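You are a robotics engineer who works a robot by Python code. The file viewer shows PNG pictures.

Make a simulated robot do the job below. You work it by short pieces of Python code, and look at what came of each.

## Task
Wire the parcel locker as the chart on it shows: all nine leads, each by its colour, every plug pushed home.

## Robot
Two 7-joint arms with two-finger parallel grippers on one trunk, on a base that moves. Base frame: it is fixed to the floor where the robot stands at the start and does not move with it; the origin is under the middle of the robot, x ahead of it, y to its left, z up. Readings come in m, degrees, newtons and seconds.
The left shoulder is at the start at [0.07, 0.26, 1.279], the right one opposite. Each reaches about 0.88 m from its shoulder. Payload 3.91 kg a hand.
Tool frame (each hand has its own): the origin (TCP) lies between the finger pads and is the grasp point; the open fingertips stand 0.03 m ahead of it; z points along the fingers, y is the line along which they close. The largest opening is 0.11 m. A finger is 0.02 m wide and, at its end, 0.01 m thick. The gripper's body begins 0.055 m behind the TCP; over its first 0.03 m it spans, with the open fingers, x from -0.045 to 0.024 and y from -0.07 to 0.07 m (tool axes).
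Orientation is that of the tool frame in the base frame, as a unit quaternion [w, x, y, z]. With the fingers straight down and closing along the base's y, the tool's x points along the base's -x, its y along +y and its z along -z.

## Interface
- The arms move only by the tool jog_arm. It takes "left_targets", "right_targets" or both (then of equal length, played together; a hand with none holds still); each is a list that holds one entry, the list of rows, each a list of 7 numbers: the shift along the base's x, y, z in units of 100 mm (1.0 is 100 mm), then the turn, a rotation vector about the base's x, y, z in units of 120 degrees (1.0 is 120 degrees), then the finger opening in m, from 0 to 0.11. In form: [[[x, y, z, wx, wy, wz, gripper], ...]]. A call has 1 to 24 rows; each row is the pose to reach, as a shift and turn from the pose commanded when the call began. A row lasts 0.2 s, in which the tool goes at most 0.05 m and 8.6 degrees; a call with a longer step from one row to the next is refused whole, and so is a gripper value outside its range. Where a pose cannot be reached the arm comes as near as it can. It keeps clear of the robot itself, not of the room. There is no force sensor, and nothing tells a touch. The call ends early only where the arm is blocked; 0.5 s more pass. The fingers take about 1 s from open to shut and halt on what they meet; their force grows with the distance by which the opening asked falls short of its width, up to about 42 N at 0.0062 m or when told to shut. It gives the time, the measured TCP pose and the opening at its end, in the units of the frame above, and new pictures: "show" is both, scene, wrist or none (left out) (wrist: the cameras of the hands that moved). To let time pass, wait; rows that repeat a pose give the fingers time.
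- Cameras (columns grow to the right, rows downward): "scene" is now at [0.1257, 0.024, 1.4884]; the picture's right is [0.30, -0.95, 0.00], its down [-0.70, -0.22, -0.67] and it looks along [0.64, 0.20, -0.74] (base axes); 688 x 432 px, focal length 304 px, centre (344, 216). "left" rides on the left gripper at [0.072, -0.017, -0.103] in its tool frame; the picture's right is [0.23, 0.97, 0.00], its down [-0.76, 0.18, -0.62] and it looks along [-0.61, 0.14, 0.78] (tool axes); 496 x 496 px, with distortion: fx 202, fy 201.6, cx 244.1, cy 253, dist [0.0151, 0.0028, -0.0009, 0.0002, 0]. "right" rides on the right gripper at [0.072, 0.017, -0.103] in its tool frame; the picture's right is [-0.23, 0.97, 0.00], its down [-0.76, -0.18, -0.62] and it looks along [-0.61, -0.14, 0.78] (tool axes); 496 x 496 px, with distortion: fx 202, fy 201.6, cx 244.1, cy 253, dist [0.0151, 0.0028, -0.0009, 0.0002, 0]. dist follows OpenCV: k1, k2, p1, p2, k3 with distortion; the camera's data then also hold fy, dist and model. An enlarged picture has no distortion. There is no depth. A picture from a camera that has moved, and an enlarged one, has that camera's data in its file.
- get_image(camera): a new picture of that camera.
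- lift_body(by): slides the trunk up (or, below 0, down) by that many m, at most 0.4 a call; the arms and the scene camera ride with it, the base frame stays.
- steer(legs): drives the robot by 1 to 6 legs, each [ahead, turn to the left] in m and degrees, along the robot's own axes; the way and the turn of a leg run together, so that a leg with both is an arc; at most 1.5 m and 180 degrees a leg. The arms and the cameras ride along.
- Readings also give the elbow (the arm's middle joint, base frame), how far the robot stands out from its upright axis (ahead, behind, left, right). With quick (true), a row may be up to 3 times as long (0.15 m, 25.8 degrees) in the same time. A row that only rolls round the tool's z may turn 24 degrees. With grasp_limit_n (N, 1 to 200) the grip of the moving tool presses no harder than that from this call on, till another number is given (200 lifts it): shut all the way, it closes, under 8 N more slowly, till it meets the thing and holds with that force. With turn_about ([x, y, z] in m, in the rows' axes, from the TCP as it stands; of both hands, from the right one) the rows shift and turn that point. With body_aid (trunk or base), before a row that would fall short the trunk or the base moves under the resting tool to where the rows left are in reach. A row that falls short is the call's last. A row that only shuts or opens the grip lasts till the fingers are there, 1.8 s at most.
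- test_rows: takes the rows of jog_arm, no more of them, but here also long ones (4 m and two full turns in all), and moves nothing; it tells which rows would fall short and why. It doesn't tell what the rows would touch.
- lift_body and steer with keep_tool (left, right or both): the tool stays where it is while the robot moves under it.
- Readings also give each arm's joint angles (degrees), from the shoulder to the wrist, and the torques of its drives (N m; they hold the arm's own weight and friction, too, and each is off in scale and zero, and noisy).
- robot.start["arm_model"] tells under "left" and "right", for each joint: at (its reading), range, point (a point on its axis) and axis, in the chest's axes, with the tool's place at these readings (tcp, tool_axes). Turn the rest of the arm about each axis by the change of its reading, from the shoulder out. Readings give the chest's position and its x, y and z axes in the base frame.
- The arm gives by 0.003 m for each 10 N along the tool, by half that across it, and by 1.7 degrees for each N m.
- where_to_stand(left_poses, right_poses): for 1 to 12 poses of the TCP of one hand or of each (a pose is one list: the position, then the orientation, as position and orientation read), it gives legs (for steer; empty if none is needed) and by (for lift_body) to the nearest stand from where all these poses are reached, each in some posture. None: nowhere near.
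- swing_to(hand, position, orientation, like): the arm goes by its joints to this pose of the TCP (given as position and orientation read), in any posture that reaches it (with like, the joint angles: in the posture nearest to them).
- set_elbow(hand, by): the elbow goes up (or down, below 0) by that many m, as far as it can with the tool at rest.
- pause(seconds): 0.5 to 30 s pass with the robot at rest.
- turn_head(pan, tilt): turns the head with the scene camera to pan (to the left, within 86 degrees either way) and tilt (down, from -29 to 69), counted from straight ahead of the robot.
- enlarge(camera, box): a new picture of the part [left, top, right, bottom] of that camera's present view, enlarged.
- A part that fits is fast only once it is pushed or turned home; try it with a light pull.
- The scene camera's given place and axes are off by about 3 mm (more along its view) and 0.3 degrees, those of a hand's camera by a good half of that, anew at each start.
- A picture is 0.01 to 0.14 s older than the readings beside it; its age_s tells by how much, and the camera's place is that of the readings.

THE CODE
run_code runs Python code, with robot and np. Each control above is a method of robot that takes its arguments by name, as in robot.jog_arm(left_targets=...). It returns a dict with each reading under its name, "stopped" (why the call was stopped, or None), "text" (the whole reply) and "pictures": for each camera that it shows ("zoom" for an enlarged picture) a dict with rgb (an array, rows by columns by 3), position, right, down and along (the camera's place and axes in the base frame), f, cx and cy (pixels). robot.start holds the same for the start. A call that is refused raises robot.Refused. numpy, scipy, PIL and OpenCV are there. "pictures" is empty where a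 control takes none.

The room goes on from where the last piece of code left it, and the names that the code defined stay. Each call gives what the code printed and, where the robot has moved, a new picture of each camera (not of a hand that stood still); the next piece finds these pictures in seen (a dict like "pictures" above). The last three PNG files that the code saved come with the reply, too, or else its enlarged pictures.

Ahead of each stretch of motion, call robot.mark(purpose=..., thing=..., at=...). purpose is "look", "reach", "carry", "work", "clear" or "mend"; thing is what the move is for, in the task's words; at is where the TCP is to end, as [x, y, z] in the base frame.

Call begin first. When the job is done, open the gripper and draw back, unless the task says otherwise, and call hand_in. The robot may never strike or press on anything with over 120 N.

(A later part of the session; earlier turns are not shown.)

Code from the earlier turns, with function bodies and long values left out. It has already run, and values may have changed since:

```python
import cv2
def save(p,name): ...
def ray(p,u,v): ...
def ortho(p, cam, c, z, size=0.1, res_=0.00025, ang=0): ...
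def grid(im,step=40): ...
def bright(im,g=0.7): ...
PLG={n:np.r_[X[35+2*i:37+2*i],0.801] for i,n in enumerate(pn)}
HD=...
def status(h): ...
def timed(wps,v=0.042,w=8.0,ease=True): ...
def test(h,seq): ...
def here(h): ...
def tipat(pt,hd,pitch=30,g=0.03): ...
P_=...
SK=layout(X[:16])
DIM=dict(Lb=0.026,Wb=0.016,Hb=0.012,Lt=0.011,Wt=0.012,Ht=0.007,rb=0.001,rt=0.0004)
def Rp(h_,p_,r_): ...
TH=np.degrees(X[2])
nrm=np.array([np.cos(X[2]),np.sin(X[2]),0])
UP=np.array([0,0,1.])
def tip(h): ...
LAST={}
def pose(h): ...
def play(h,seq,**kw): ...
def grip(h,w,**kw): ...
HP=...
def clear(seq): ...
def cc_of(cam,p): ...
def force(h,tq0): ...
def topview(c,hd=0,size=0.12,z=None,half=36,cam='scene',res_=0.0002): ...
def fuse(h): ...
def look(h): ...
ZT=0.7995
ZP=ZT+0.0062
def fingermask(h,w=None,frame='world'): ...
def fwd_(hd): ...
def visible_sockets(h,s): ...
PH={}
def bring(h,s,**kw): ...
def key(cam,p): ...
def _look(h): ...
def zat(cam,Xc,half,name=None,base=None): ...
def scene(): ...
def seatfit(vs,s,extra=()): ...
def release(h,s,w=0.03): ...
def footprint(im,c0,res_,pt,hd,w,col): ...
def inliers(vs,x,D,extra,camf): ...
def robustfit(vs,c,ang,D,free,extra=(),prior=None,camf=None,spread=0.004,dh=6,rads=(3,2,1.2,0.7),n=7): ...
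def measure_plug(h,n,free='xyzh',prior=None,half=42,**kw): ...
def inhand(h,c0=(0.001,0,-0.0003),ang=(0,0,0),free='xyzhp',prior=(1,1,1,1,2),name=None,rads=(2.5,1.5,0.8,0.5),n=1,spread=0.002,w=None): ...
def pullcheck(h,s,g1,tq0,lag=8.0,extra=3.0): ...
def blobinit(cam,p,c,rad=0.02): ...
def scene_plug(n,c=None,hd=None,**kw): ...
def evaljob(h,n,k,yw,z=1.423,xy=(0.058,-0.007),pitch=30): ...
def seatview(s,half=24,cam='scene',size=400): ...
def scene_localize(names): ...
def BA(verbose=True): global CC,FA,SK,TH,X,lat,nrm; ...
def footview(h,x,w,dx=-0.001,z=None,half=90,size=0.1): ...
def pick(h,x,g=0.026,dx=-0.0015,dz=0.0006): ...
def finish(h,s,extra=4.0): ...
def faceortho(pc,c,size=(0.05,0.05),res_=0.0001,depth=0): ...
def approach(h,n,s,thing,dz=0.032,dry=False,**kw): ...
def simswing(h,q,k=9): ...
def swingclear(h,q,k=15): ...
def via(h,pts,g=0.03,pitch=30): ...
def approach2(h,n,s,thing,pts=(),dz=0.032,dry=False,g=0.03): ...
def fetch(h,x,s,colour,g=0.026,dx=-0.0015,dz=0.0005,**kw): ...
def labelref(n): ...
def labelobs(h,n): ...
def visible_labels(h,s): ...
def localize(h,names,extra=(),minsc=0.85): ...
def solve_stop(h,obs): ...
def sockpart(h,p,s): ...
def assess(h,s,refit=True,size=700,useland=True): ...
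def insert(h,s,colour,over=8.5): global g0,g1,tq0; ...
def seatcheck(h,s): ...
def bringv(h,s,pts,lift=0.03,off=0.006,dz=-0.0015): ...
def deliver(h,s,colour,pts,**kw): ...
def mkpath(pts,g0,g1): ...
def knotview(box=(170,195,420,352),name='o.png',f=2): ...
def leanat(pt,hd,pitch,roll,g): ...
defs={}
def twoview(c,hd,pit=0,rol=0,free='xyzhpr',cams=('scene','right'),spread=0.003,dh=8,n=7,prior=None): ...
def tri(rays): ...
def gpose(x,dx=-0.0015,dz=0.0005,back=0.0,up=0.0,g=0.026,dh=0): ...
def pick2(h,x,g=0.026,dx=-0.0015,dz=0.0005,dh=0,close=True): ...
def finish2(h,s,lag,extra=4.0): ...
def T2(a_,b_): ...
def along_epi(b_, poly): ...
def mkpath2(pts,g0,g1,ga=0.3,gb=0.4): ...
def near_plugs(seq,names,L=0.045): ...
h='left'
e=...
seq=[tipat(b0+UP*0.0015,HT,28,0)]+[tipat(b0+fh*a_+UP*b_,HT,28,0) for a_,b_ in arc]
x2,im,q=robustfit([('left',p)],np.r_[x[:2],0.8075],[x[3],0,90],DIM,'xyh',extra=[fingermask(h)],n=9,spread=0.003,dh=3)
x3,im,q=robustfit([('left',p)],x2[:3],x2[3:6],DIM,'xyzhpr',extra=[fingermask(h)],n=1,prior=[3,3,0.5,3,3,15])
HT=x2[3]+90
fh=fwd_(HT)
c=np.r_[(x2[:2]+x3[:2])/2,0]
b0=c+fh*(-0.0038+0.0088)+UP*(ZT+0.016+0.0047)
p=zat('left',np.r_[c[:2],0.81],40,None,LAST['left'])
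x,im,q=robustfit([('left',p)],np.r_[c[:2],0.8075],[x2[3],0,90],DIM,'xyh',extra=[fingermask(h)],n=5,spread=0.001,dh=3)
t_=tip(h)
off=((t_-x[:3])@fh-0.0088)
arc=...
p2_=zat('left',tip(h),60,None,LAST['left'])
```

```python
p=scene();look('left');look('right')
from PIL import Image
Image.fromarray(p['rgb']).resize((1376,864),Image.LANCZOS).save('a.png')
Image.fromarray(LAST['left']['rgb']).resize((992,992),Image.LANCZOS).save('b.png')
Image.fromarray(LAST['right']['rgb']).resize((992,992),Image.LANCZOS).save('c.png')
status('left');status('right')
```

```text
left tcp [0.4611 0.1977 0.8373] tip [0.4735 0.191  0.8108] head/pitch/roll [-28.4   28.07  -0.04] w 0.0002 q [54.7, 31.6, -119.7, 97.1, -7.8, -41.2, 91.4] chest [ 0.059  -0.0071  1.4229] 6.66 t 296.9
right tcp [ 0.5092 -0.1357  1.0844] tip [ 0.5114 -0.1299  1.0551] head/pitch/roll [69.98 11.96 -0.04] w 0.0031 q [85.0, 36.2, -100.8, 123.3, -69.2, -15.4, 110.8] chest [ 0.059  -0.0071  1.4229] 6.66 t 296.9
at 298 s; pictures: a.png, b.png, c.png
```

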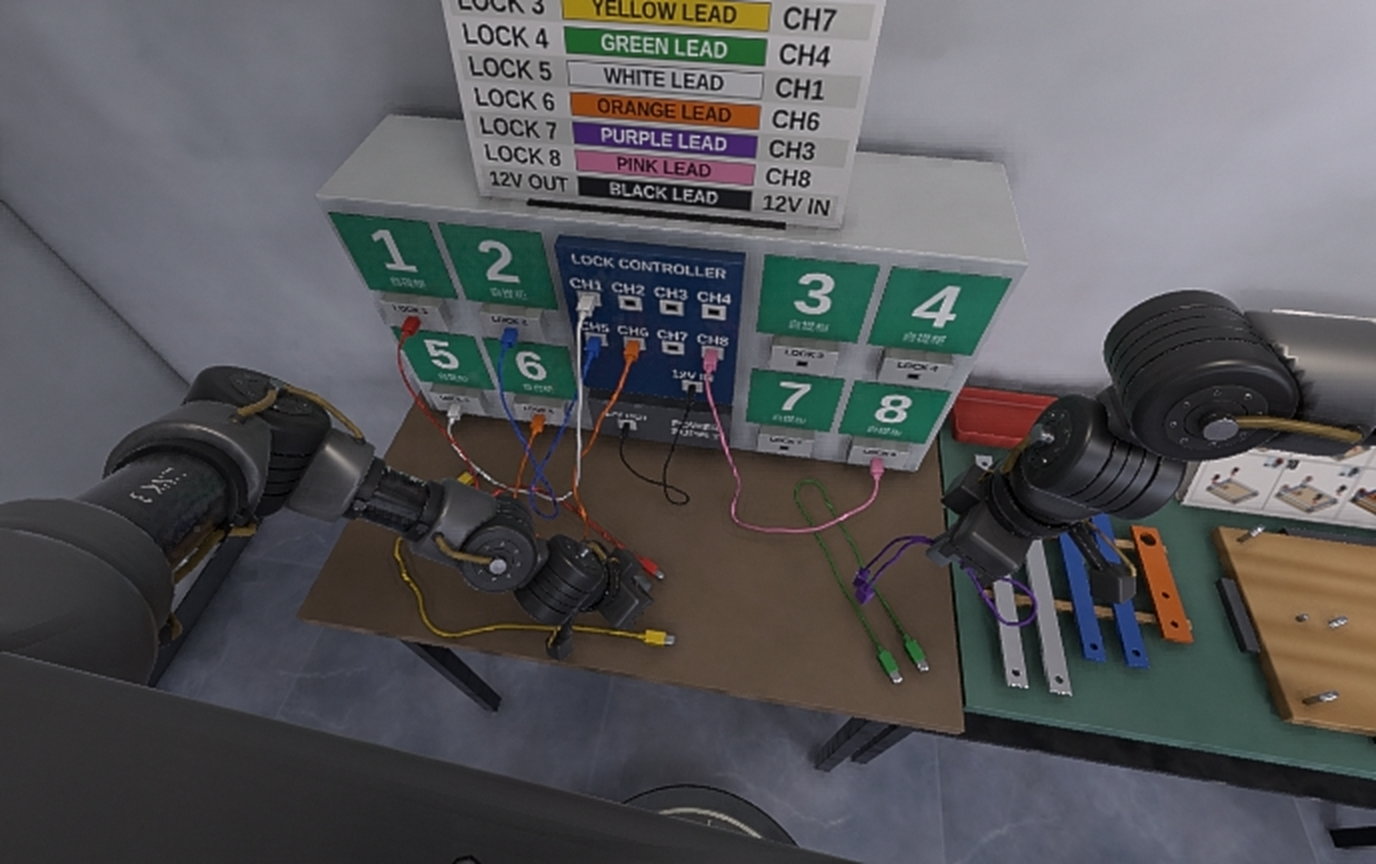

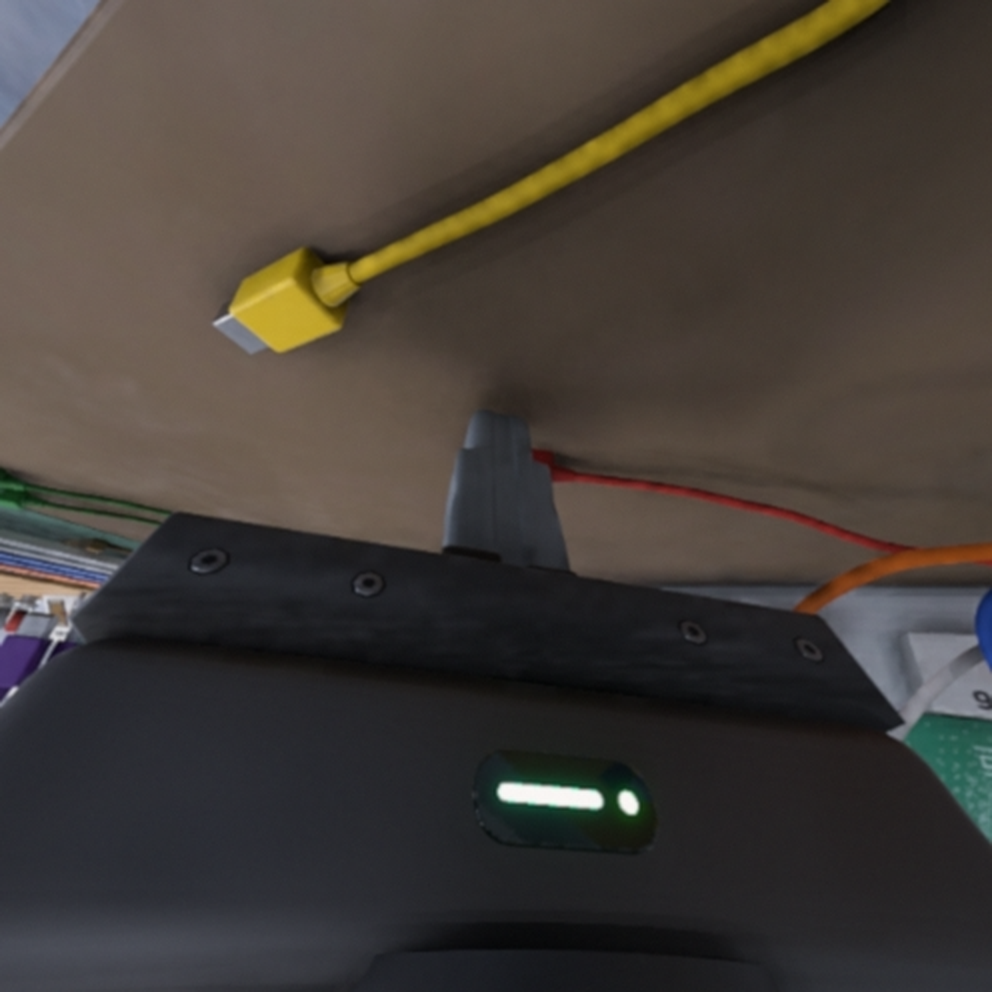

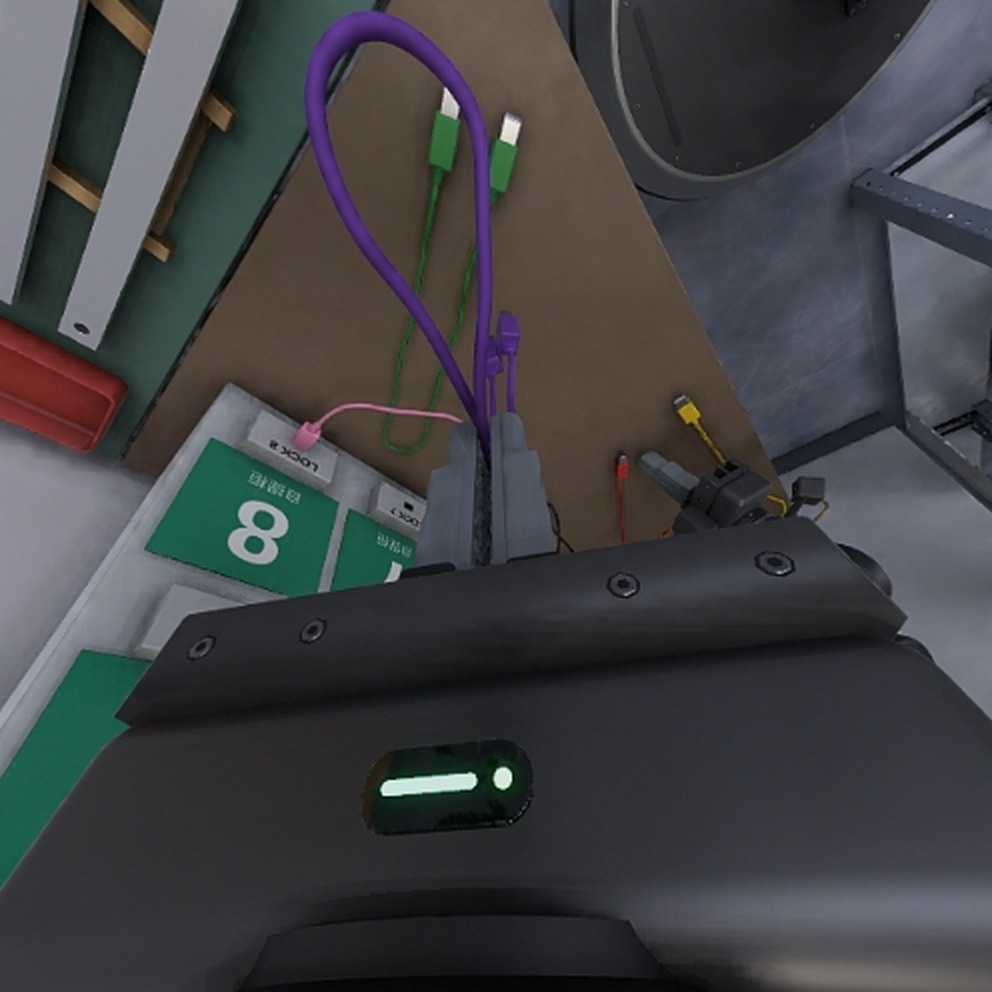

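```python
z=robot.enlarge(camera='scene',box=[270,200,510,380])['pictures']['zoom'];z['stop']=LAST['scene']['stop']
im=grid(bright(ortho(z,'scene',np.array([0.55,0.0]),ZT+0.003,size=0.6,res_=0.0006)),int(round(0.05/0.0006)))
save(im,'a.png')
z2=robot.enlarge(camera='scene',box=[405,250,525,325])['pictures']['zoom'];save(bright(z2['rgb']),'b.png')
z3=robot.enlarge(camera='right',box=[205,135,295,225])['pictures']['zoom'];save(bright(z3['rgb']),'c.png')
print(robot.start['arm_model']['right'])
```

```text
{'at': [127.05, 8.7, -73.4, 124.9, -83.65, 41.97, -145.78], 'range': [[-66.0, 170.0], [-23.0, 147.0], [-147.0, 147.0], [2.0, 144.0], [-84.0, 84.0], [-115.0, 115.0], [-172.0, 172.0]], 'point': [[0.0698, -0.188, 0.0001], [0.0698, -0.2603, 0.0], [0.1594, -0.2775, 0.0677], [0.3666, -0.2882, 0.2352], [0.2701, -0.0749, 0.2369], [0.313, -0.0457, 0.1793], [0.313, -0.0457, 0.1243]], 'axis': [[0.0, -1.0, -0.0001], [0.6026, 0.0001, -0.7981], [0.7889, -0.1514, 0.5956], [-0.612, -0.2824, 0.7387], [0.6147, 0.4179, 0.669], [-0.5623, 0.8269, 0.0001], [0.0002, 0.0003, -1.0]], 'slides': [False, False, False, False, False, False, False], 'tcp': [0.3131, -0.0457, -0.0107], 'tool_axes': [[-1.0, 0.0001, -0.0002], [0.0001, 1.0, 0.0003], [0.0002, 0.0003, -1.0]]}
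at 298 s; pictures: a.png, b.png, c.png
```

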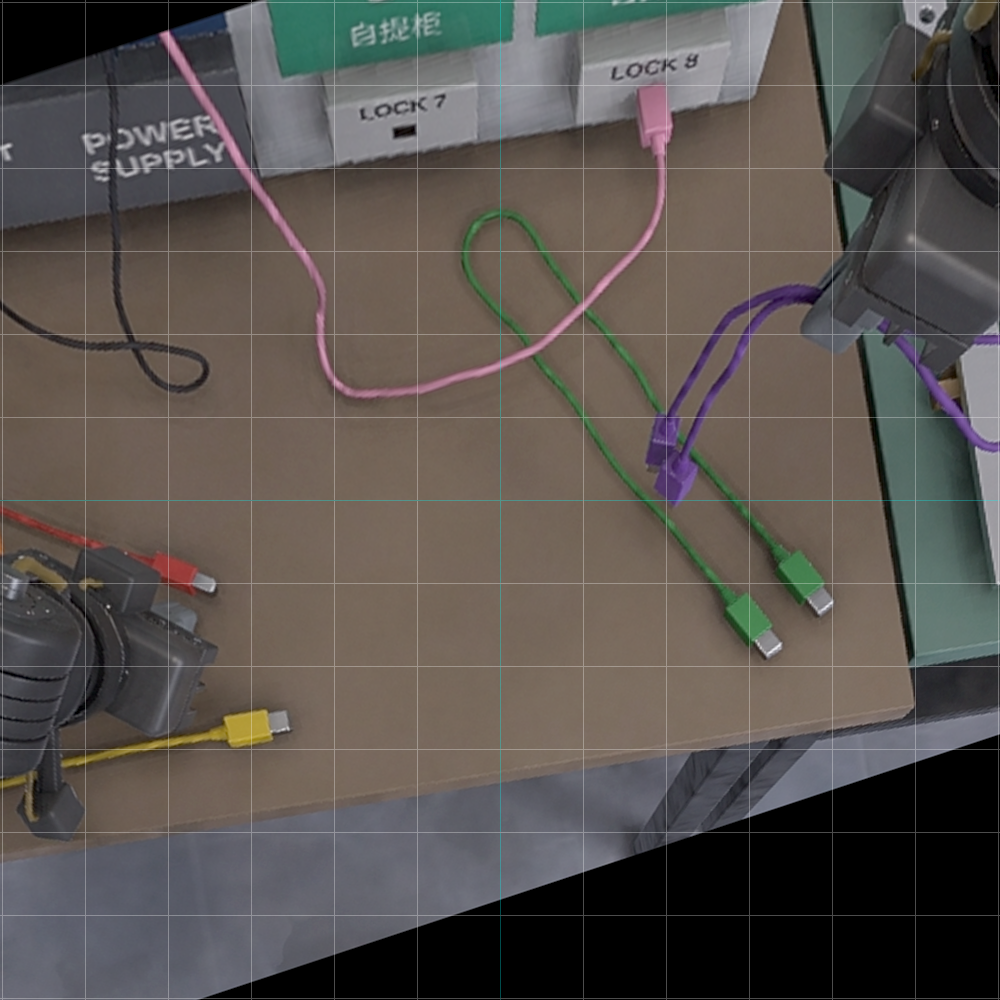

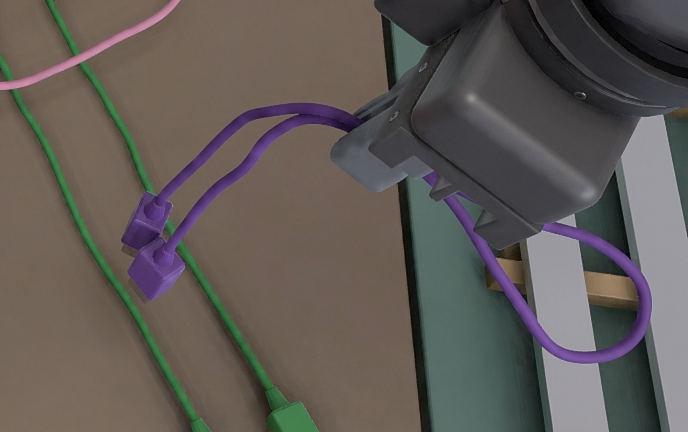

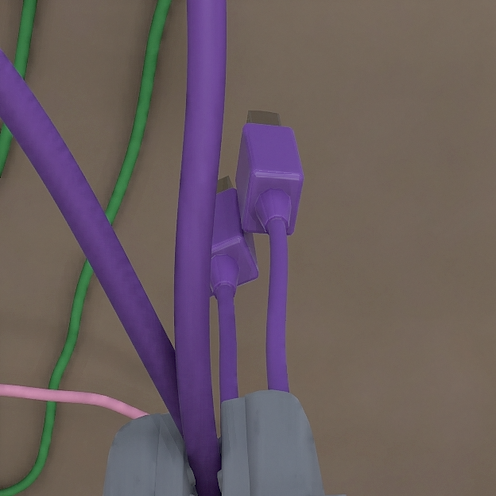

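```python
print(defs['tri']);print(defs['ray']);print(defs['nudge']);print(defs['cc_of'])
z2['stop']=LAST['scene']['stop'];z3['stop']=LAST['right']['stop']
a=cc_of('scene',z2);b=cc_of('right',z3)
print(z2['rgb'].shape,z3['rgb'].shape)
```

```text
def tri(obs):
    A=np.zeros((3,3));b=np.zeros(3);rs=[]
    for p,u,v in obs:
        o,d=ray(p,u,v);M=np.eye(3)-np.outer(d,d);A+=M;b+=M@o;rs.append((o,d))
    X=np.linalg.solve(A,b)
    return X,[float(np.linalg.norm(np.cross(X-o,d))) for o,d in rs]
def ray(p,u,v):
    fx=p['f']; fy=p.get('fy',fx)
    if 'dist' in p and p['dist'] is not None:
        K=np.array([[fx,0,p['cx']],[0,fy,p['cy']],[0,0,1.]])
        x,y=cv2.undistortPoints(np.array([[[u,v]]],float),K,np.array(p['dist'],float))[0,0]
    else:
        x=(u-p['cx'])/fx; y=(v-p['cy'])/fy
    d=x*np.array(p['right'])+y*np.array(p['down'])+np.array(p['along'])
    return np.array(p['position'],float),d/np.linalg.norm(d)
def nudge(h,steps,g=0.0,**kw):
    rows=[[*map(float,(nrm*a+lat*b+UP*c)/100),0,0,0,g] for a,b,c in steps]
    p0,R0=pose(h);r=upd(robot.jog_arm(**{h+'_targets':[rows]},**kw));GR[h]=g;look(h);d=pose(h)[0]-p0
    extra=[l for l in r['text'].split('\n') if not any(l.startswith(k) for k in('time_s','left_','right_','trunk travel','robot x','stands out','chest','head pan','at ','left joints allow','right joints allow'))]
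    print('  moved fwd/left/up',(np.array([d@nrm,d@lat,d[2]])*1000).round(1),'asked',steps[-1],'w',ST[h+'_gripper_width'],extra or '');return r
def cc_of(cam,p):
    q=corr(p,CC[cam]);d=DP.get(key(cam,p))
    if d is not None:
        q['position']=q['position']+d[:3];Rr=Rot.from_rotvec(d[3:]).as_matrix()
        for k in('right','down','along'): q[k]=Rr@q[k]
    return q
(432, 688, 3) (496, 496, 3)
at 298 s; pictures: none, as the robot has not moved
```

```python
for nm,(u,v),(u2,v2) in [('near',(157,270),(271,178)),('far',(147,222),(228,240))]:
    P_,e=tri([(a,u,v),(b,u2,v2)]);d=P_-tip('right');print(nm,P_,e,'fwd/left/up',(Rp(70,0,0).T@d).round(3))
P_,e=tri([(a,632,345),(cc_of('right',LAST['right']),183,12)]);print('U',P_,e,(Rp(70,0,0).T@(P_-tip('right'))).round(3))
```

```text
Traceback (most recent call last):
  File "code193", line 2, in <module>
    P_,e=tri([(a,u,v),(b,u2,v2)]);d=P_-tip('right');print(nm,P_,e,'fwd/left/up',(Rp(70,0,0).T@d).round(3))
         ~~~^^^^^^^^^^^^^^^^^^^^^
  File "code142", line 7, in tri
    for o_,d_ in rays: d_=d_/np.linalg.norm(d_);M_=np.eye(3)-np.outer(d_,d_);A_+=M_;b_+=M_@o_
        ^^^^^
ValueError: too many values to unpack (expected 2)
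at 298 s; pictures: none, as the robot has not moved
```

```python
def tri2(obs):
    A=np.zeros((3,3));b_=np.zeros(3);rs=[]
    for p,u,v in obs:
        o,d=ray(p,u,v);M=np.eye(3)-np.outer(d,d);A+=M;b_+=M@o;rs.append((o,d))
    X_=np.linalg.solve(A,b_)
    return X_,[round(float(np.linalg.norm(np.cross(X_-o,d)))*1000,1) for o,d in rs]
for nm,(u,v),(u2,v2) in [('near',(157,270),(271,178)),('far',(147,222),(228,240))]:
    P_,e=tri2([(a,u,v),(b,u2,v2)]);d=P_-tip('right');print(nm,P_,e,'fwd/left/up',(Rp(70,0,0).T@d).round(3))
P_,e=tri2([(a,632,345),(cc_of('right',LAST['right']),183,12)]);print('U',P_,e,(Rp(70,0,0).T@(P_-tip('right'))).round(3))
print(HP.shape,HP.min(0),HP.max(0))
```

```text
near [ 0.5139 -0.0895  0.9078] [0.0, 0.0] fwd/left/up [ 0.039  0.011 -0.147]
far [ 0.532  -0.0821  0.9099] [1.1, 1.1] fwd/left/up [ 0.052 -0.003 -0.145]
U [ 0.4793 -0.227   1.0342] [0.3, 0.3] [-0.102 -0.003 -0.021]
(40, 3) [-0.06 -0.07 -0.25] [ 0.1    0.07  -0.055]
at 298 s; pictures: none, as the robot has not moved
```

```python
h='right'
PP=np.array([0.535,0.09,ZT]);f65=fwd_(65)
pts=[(PP-0.045*f65+UP*0.185,66,12),(PP-0.085*f65+UP*0.135,65,12),(PP-0.13*f65+UP*0.075,65,12),(PP-0.162*f65+UP*0.02,65,12),(PP-0.167*f65+UP*0.007,65,12)]
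seq=timed(mkpath(pts,0,0),v=0.03);print(len(seq),clear(seq),test(h,seq))
if 'every row' in test(h,seq):
    robot.mark(purpose="carry",thing="purple lead onto the free middle of the table",at=seq[-1][0].tolist())
    play(h,seq);status(h);scene();knotview((270,200,510,380),'a.png');save(bright(LAST[h]['rgb']),'b.png')
```

```text
16 hand clears face 145 mm, table 85 mm every row is in reach
  err mm fwd/left/up: cam [-1.3  1.4 -0.3] reading [-0.5  1.9  0.7] rot [0.27 0.22 0.45] w 0.0031
right tcp [ 0.46   -0.0676  0.8356] tip [ 0.4624 -0.062   0.8062] head/pitch/roll [65.45 11.78  0.27] w 0.0031 q [58.2, 20.1, -114.6, 92.5, -40.7, -32.5, 93.0] chest [ 0.0587 -0.0066  1.4221] 6.67 t 301.5
at 302 s; pictures: scene, right, a.png, b.png
```

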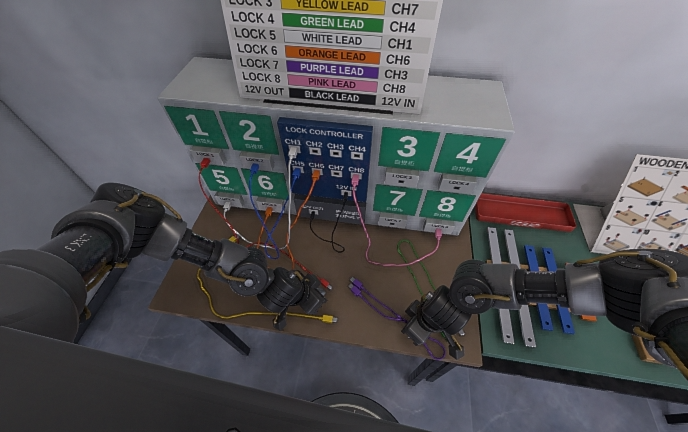

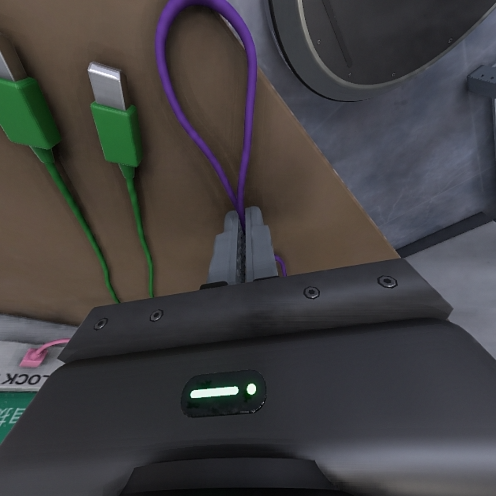

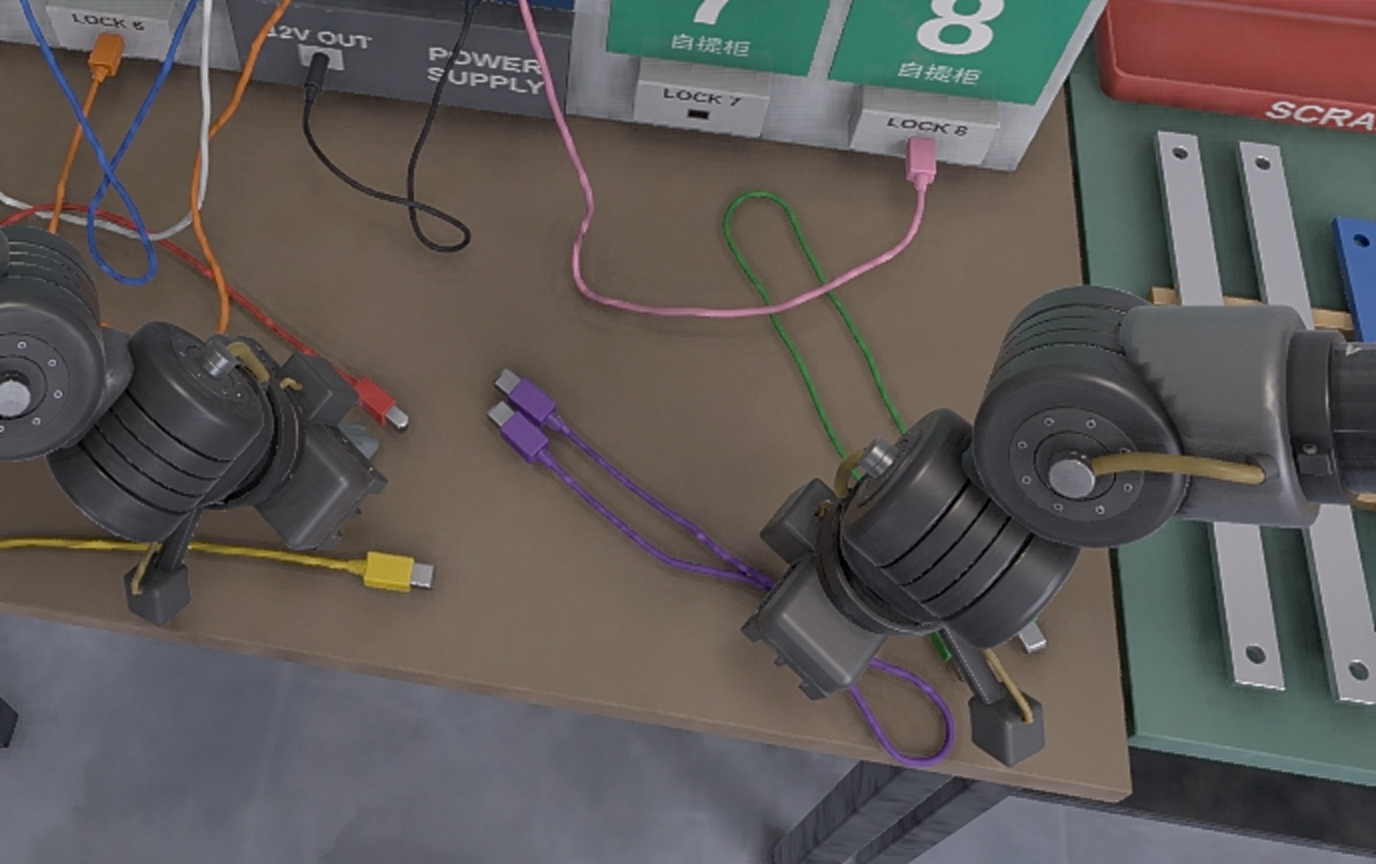

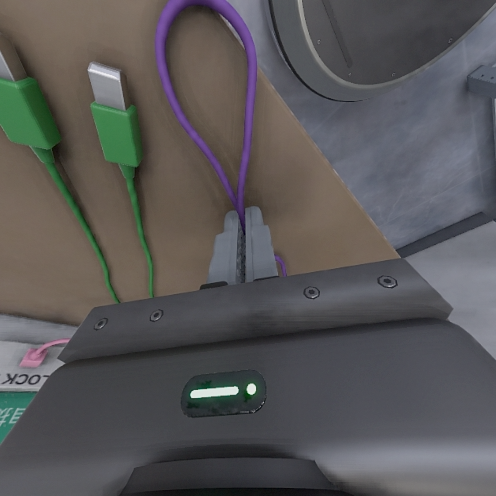

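```python
robot.mark(purpose="clear",thing="purple lead",at=pose(h)[0].tolist())
grip(h,0.055);scene();knotview((270,200,510,380),'a.png')
```

```text
w 0.0547 t 302.5
at 303 s; pictures: scene, right, a.png
```

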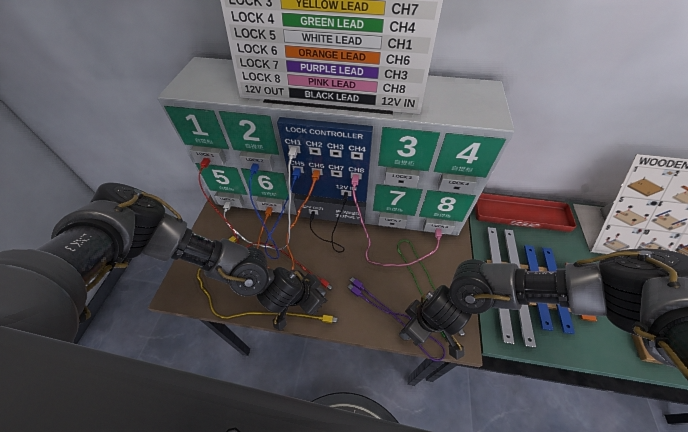

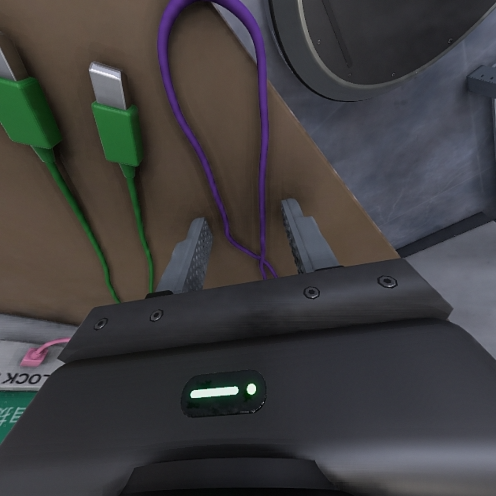

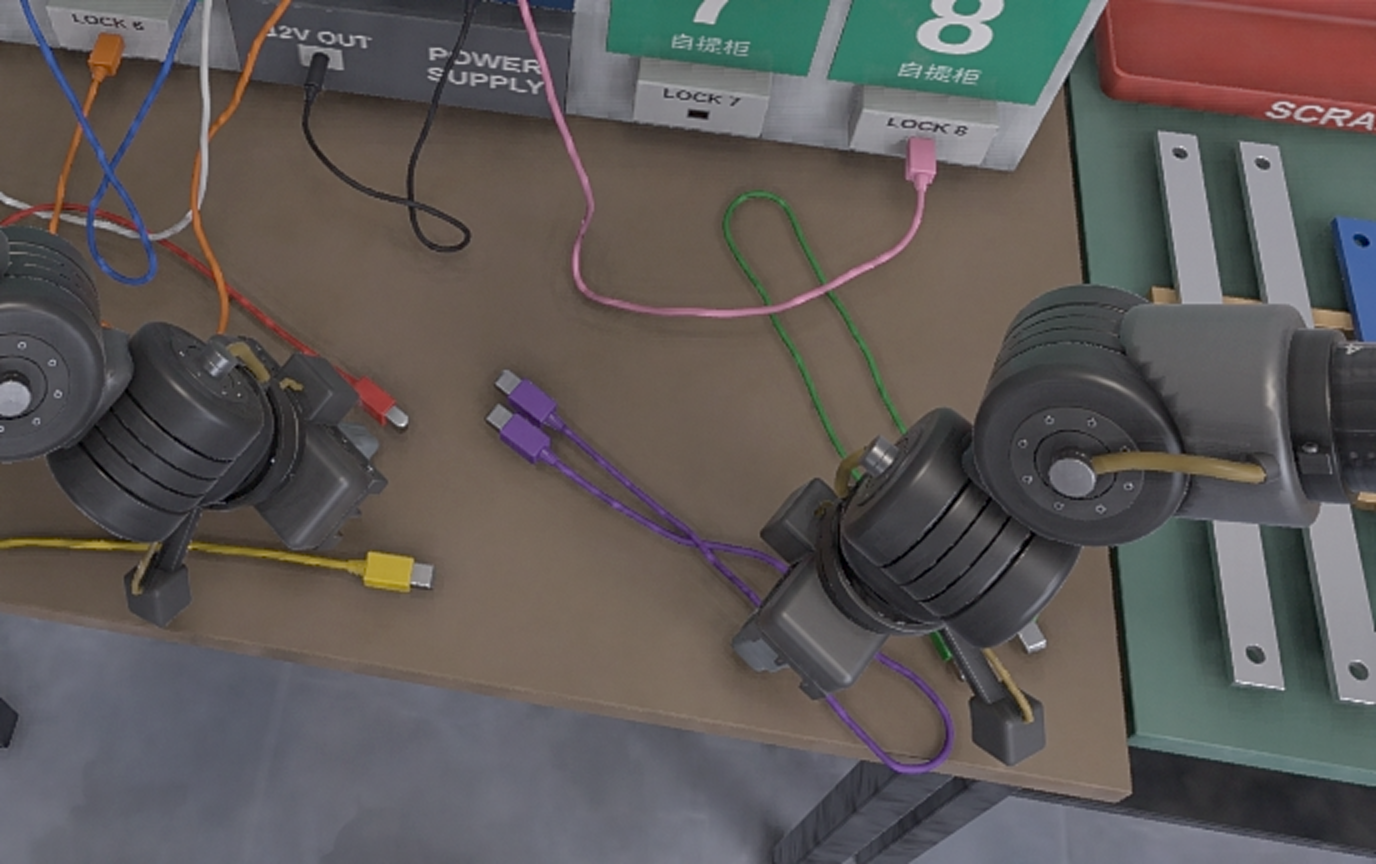

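```python
z=robot.enlarge(camera='scene',box=[345,270,417,315])['pictures']['zoom'];save(cv2.resize(bright(z['rgb']),None,fx=2,fy=2,interpolation=cv2.INTER_CUBIC),'a.png')
z3=robot.enlarge(camera='right',box=[215,215,300,300])['pictures']['zoom'];save(cv2.resize(bright(z3['rgb']),None,fx=2,fy=2,interpolation=cv2.INTER_CUBIC),'b.png')
p,im=topview(np.array([0.52,0.07]),65,size=0.16,half=48);save(im,'c.png')
```

```text
at 303 s; pictures: a.png, b.png, c.png
```

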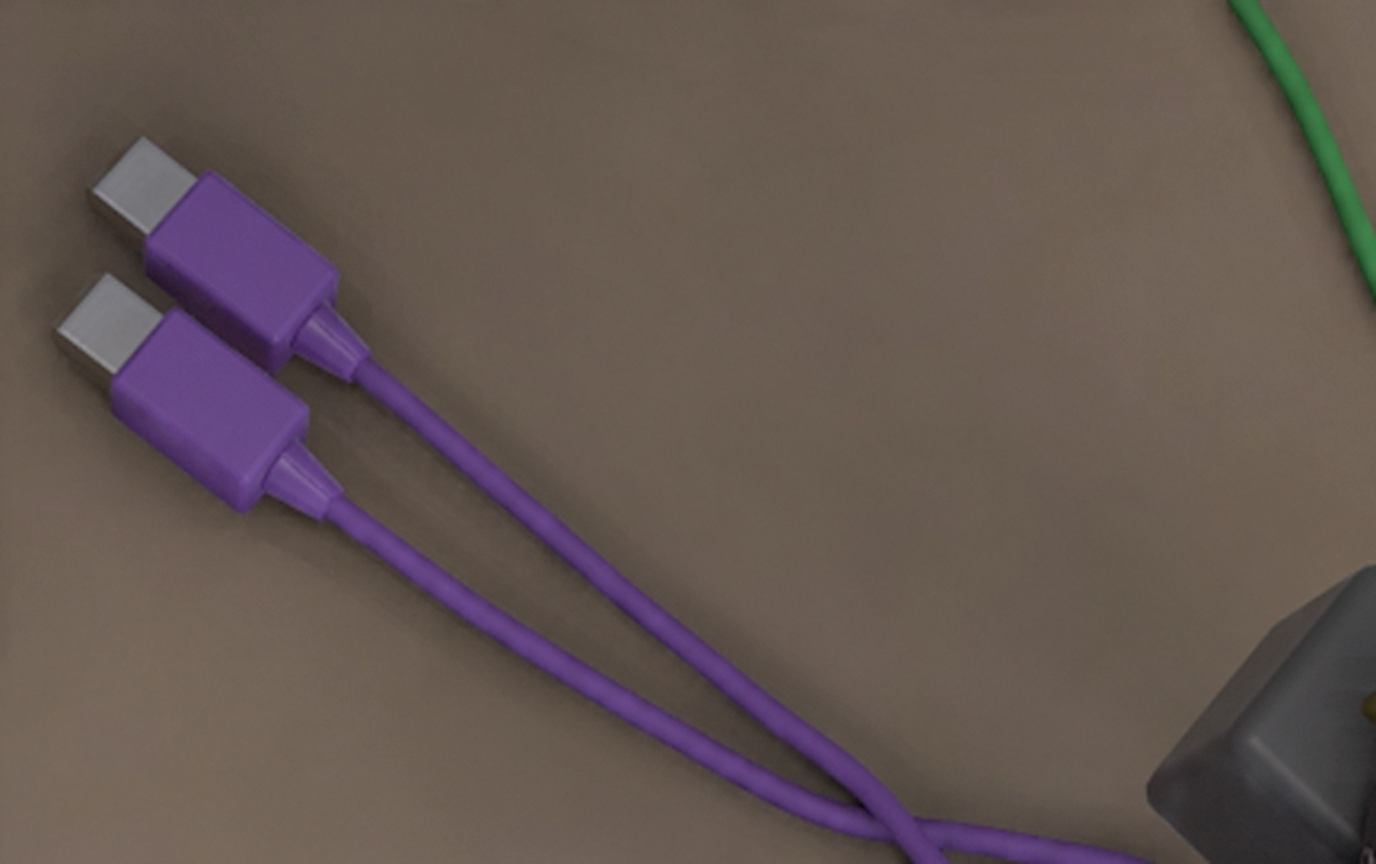

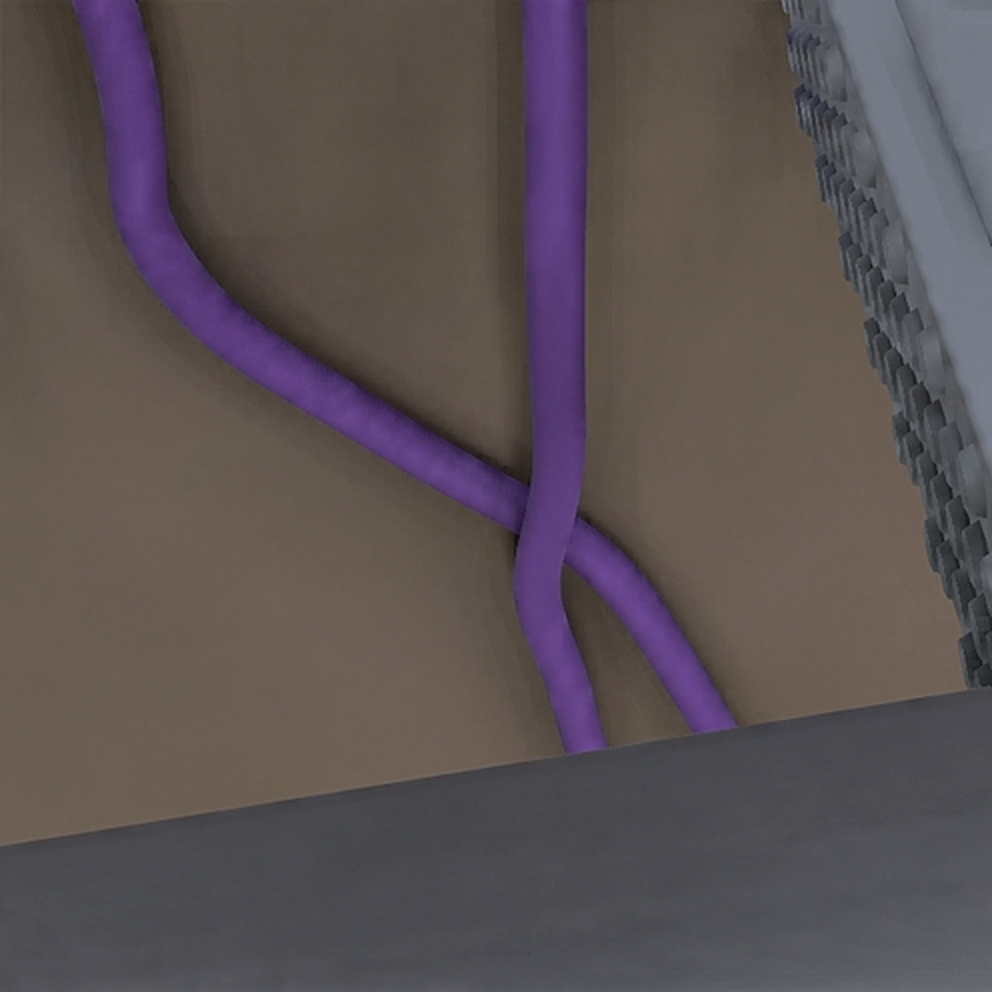

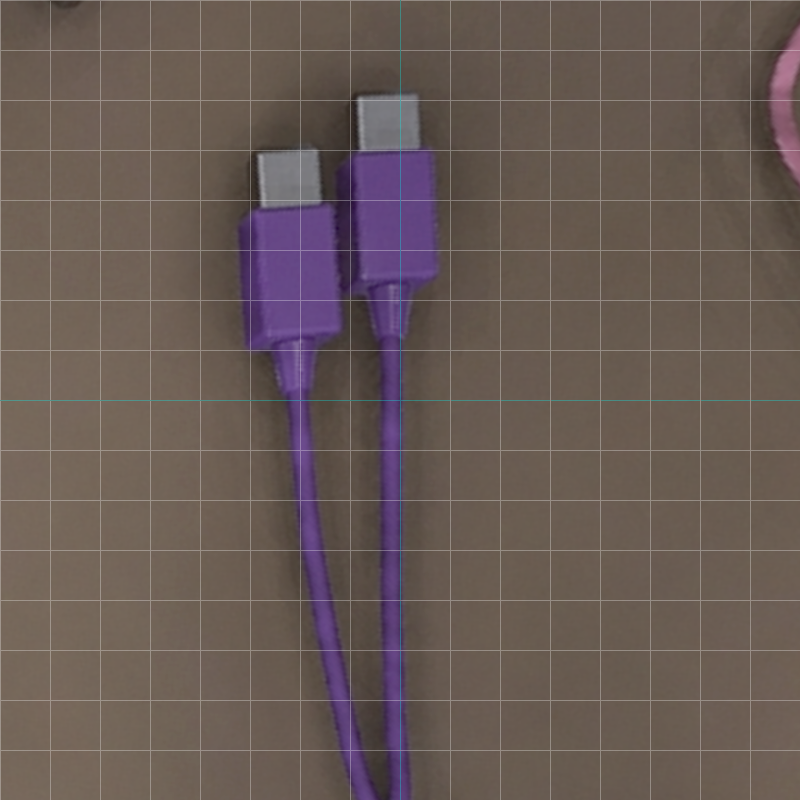

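```python
c0=np.array([0.52,0.07,ZP]);r65=np.cross(f65,UP)
PLG['p1']=c0+f65*0.0356-r65*0.0024;HD['p1']=65.5;PLG['p2']=c0+f65*0.0244-r65*0.0216;HD['p2']=68
ims=[scene_plug('p1'),scene_plug('p2')];save(np.hstack(ims),'a.png')
pre=PLG['p1']-fwd_(HD['p1'])*0.036+UP*0.028
t0=tip(h)
w=mkpath([(t0+UP*0.028+f65*0.012,65,17),(pre-f65*0.04+UP*0.008,HD['p1'],27),(pre,HD['p1'],30)],0.055,0.0085);seq=timed(w)
w2=[tipat(PLG['p1'],HD['p1']),tipat(PLG['p1']+UP*0.05,HD['p1']),tipat(np.array([0.6,0.06,0.89]),35),tipat(SK['L7']-0.05*nrm,TH),tipat(SK['L7']-0.004*nrm,TH)]
print(len(seq),clear(seq),test(h,timed(w+w2)))
```

```text
p1 [ 0.521   0.0989  0.8057 58.9568] (np.float64(13.1), 0.69, 22, array([0.14, 0.08, 0.47]))
   p2 [ 0.5153  0.0993  0.8057 65.9956] (np.float64(14.4), 0.51, 24, array([0.13, 0.08, 0.39]))
6 hand clears face 177 mm, table 88 mm every row is in reach
at 303 s; pictures: scene, a.png
```

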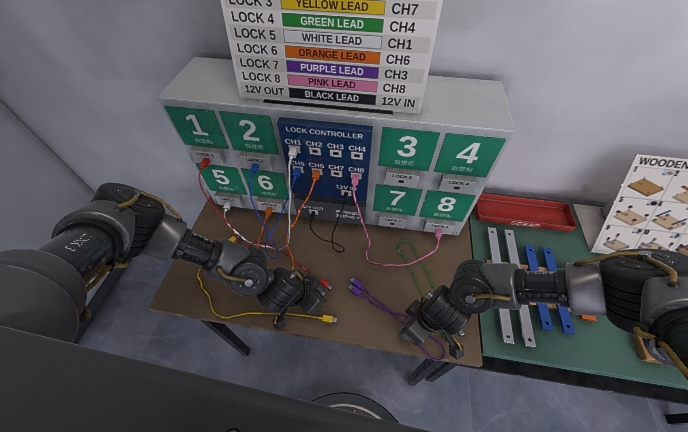

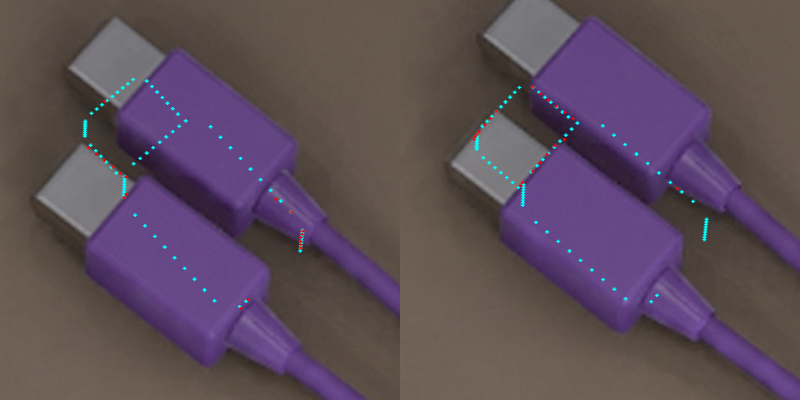

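```python
def scene_fit(n,c,hd,**kw):
    p=zat('scene',c,24,None,LAST['scene']);x,im,q=robustfit([('scene',p)],np.r_[c[:2],ZP],[hd,0,0],DIM,'xyh',n=5,spread=0.001,dh=3,**kw)
    print('  ',n,x[:4],q);PLG[n]=x[:3].copy();HD[n]=x[3];return im
ims=[scene_fit('p1',c0+f65*0.0356-r65*0.0024,65.5),scene_fit('p2',c0+f65*0.0244-r65*0.0216,68)];save(np.hstack(ims),'a.png')
pre=PLG['p1']-fwd_(HD['p1'])*0.036+UP*0.024
w=mkpath([(t0+UP*0.028+f65*0.012,65,17),(pre-f65*0.04+UP*0.01,HD['p1'],27),(pre,HD['p1'],30)],0.055,0.0085);seq=timed(w,v=0.03)
t_=test(h,seq);print(len(seq),clear(seq),t_)
if 'every row' in t_ and np.linalg.norm(PLG['p1']-(c0+f65*0.0356-r65*0.0024))<0.003:
    robot.mark(purpose="reach",thing="purple lead",at=tipat(PLG['p1'],HD['p1'])[0].tolist())
    play(h,seq);status(h);scene()
    p=zat(h,PLG['p1']-fwd_(HD['p1'])*0.03,90,None,LAST[h]);save(bright(p['rgb']),'b.png')
    save(grid(bright(ortho(p,h,PLG['p1']-fwd_(HD['p1'])*0.036,ZT+0.0055,size=0.12,res_=0.0002,ang=HD['p1'])),50),'c.png')
```

```text
p1 [ 0.532   0.1033  0.8057 67.036 ] (np.float64(41.6), 0.45, 54, array([0.07, 0.05, 0.28]))
   p2 [ 0.51    0.1015  0.8057 68.68  ] (np.float64(44.4), 0.51, 58, array([0.06, 0.05, 0.23]))
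7 hand clears face 155 mm, table 84 mm every row is in reach
  err mm fwd/left/up: cam [-0.6  1.1 -2. ] reading [-0.4  1.8 -1.9] rot [-0.03 -0.27 -0.11] w 0.0087
right tcp [0.5109 0.0563 0.8536] tip [0.5169 0.0702 0.8277] head/pitch/roll [66.92 30.27 -0.03] w 0.0087 q [55.8, 13.0, -111.0, 81.9, -21.7, -27.8, 79.4] chest [ 0.0598 -0.0053  1.4216] 6.67 t 304.4
at 304 s; pictures: scene, right, a.png, b.png, c.png
```

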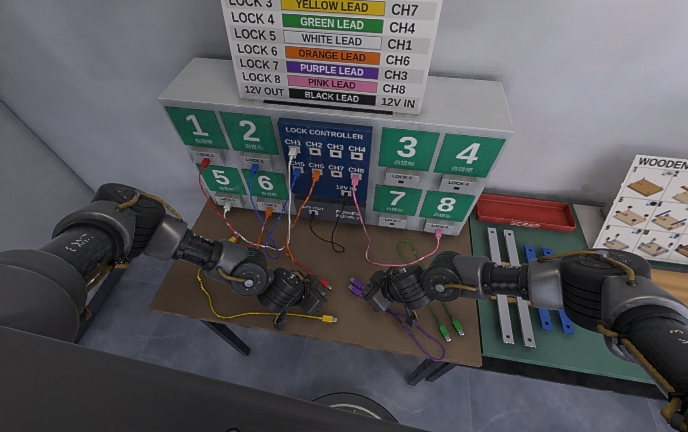

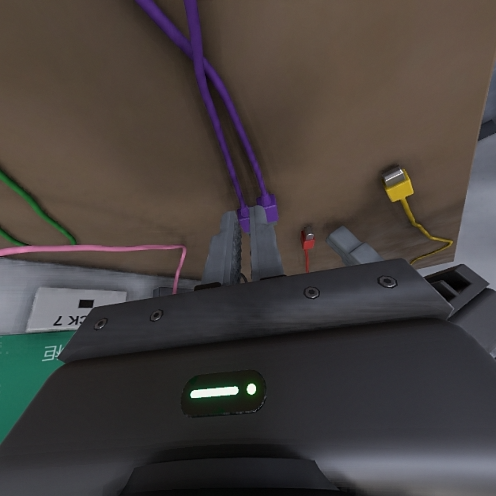

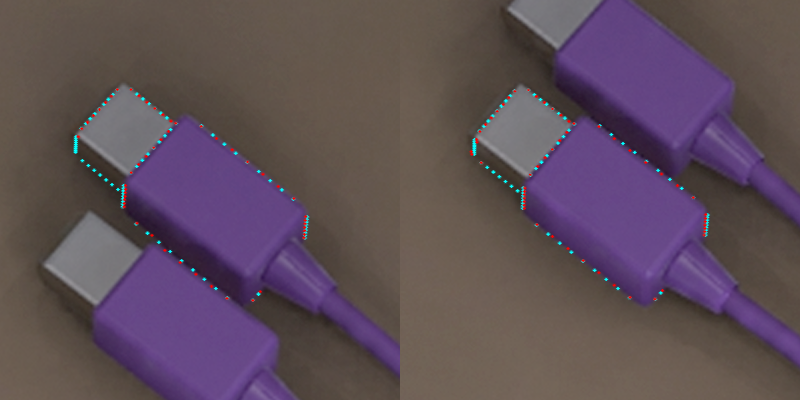

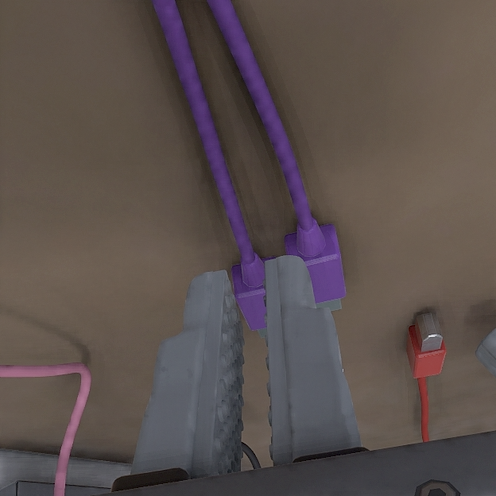

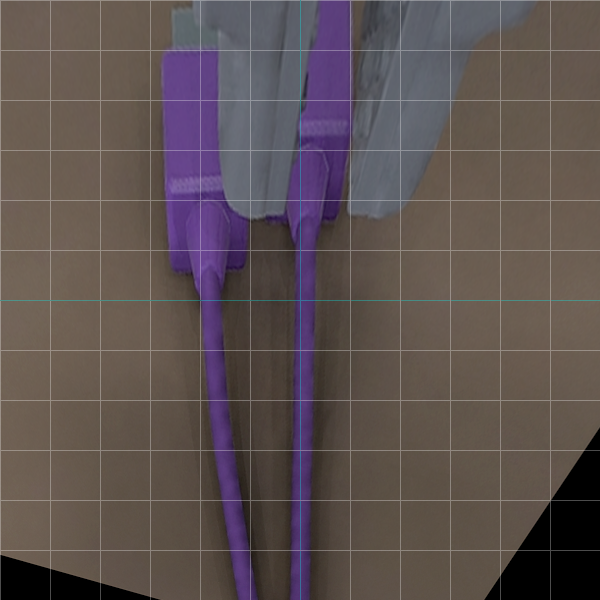

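```python
hd1=HD['p1'];f1=fwd_(hd1);r1_=np.cross(f1,UP)
c1=PLG['p1']+r1_*0.001;b1=c1-f1*0.036+UP*0.0008
seq=timed([here(h),tipat(b1+UP*0.01,hd1,g=0.0085),tipat(b1,hd1,g=0.0085)],v=0.014)+[tipat(b1,hd1,g=0.044)]
play(h,seq);scene()
p=zat(h,c1-f1*0.02,90,None,LAST[h]);save(bright(p['rgb']),'b.png')
save(grid(bright(ortho(p,h,c1-f1*0.036,ZT+0.0055,size=0.12,res_=0.0002,ang=hd1)),50),'c.png')
```

```text
err mm fwd/left/up: cam [ 0.8 -0.5  0.4] reading [ 2.  -0.7  0.9] rot [-0.04 -0.27 -0.11] w 0.0438
at 306 s; pictures: scene, right, b.png, c.png
```

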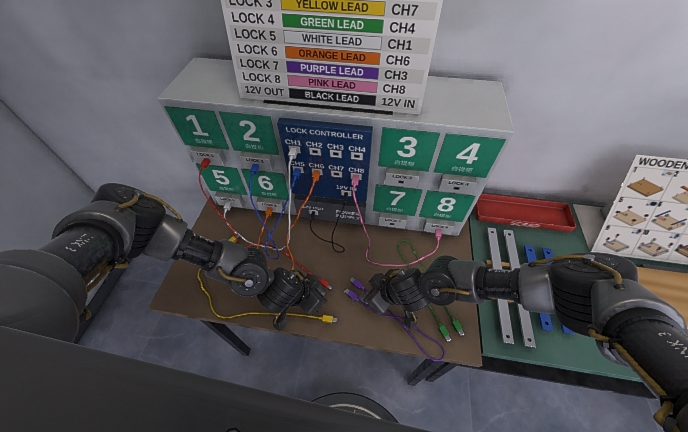

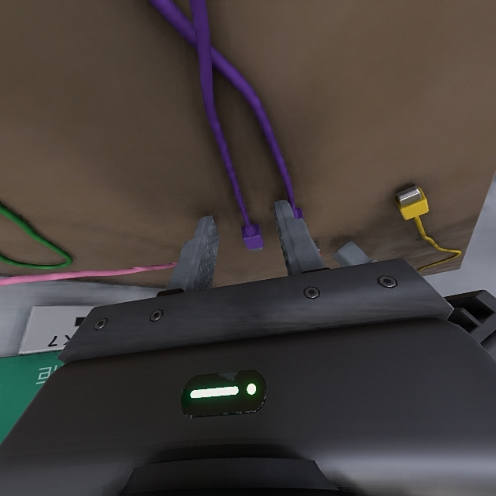

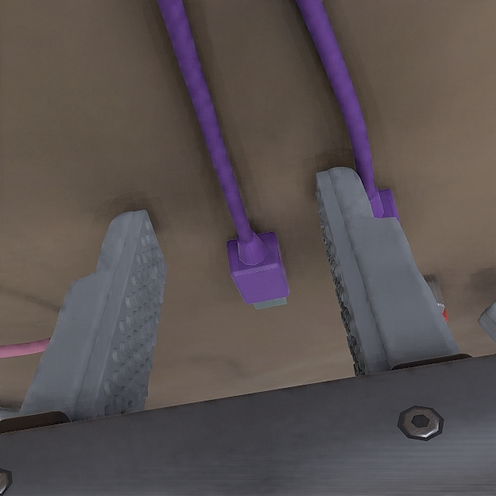

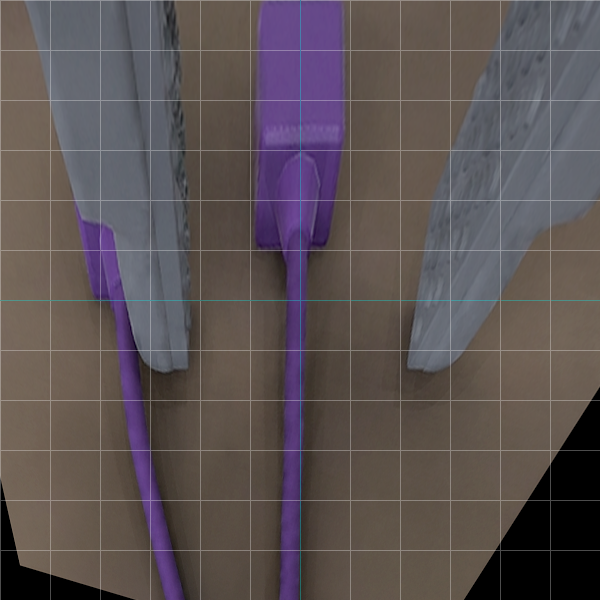

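```python
x,im=measure_plug(h,'p1',half=42)
c=x[:3].copy();c[2]=ZP;c=c-fwd_(hd1)*0.0015+UP*0.0006
if np.linalg.norm(c[:2]-(c1-f1*0.0015)[:2])>0.004: c=c1-f1*0.0015+UP*0.0006;print('kept old')
seq=[tipat(b1,hd1,g=0.023),tipat(b1+(c-b1)*0.15,hd1,g=0.023)]+[tipat(b1+(c-b1)*u,hd1,g=0.023) for u in(0.45,0.8,1.0)]
play(h,seq)
xa,ima=inhand(h,(0.0015,0,-0.0006),n=5,prior=(2,2,1,2,2),w=0.023);print(xa)
if abs(xa[1])<0.003 and abs(xa[0])<0.0045 and abs(xa[2])<0.0025 and abs(xa[3])<6:
    grip(h,0.0);xb,imb=inhand(h,(xa[0],0,xa[2]),(0,xa[4],0),free='yzhp',prior=(0.4,1,0.6,3));PH[h]=xb;save(np.hstack([ima,imb]),'g.png')
else: save(ima,'g.png')
scene()
```

```text
p1 at [0.5333 0.1045 0.8044] shift mm [ 1.2  1.1 -1.3] ang [67.5  0.   0. ] (np.float64(43.1), 0.25, 51, array([0.28, 0.52, 0.24, 0.17]))
  err mm fwd/left/up: cam [-0.1 -0.1  2.9] reading [1.7 0.4 2.8] rot [ 0.05  0.35 -0.11] w 0.0227
  in hand mm [ 0.37  0.5  -2.5 ] ang [ 0.48 -0.45  0.  ] (np.float64(45.4), 0.13, 54, array([0.41, 0.06, 0.24, 0.15, 0.32]))
[ 0.0004  0.0005 -0.0025  0.4813 -0.4483  0.    ]
at 307 s; pictures: scene, right, g.png
```

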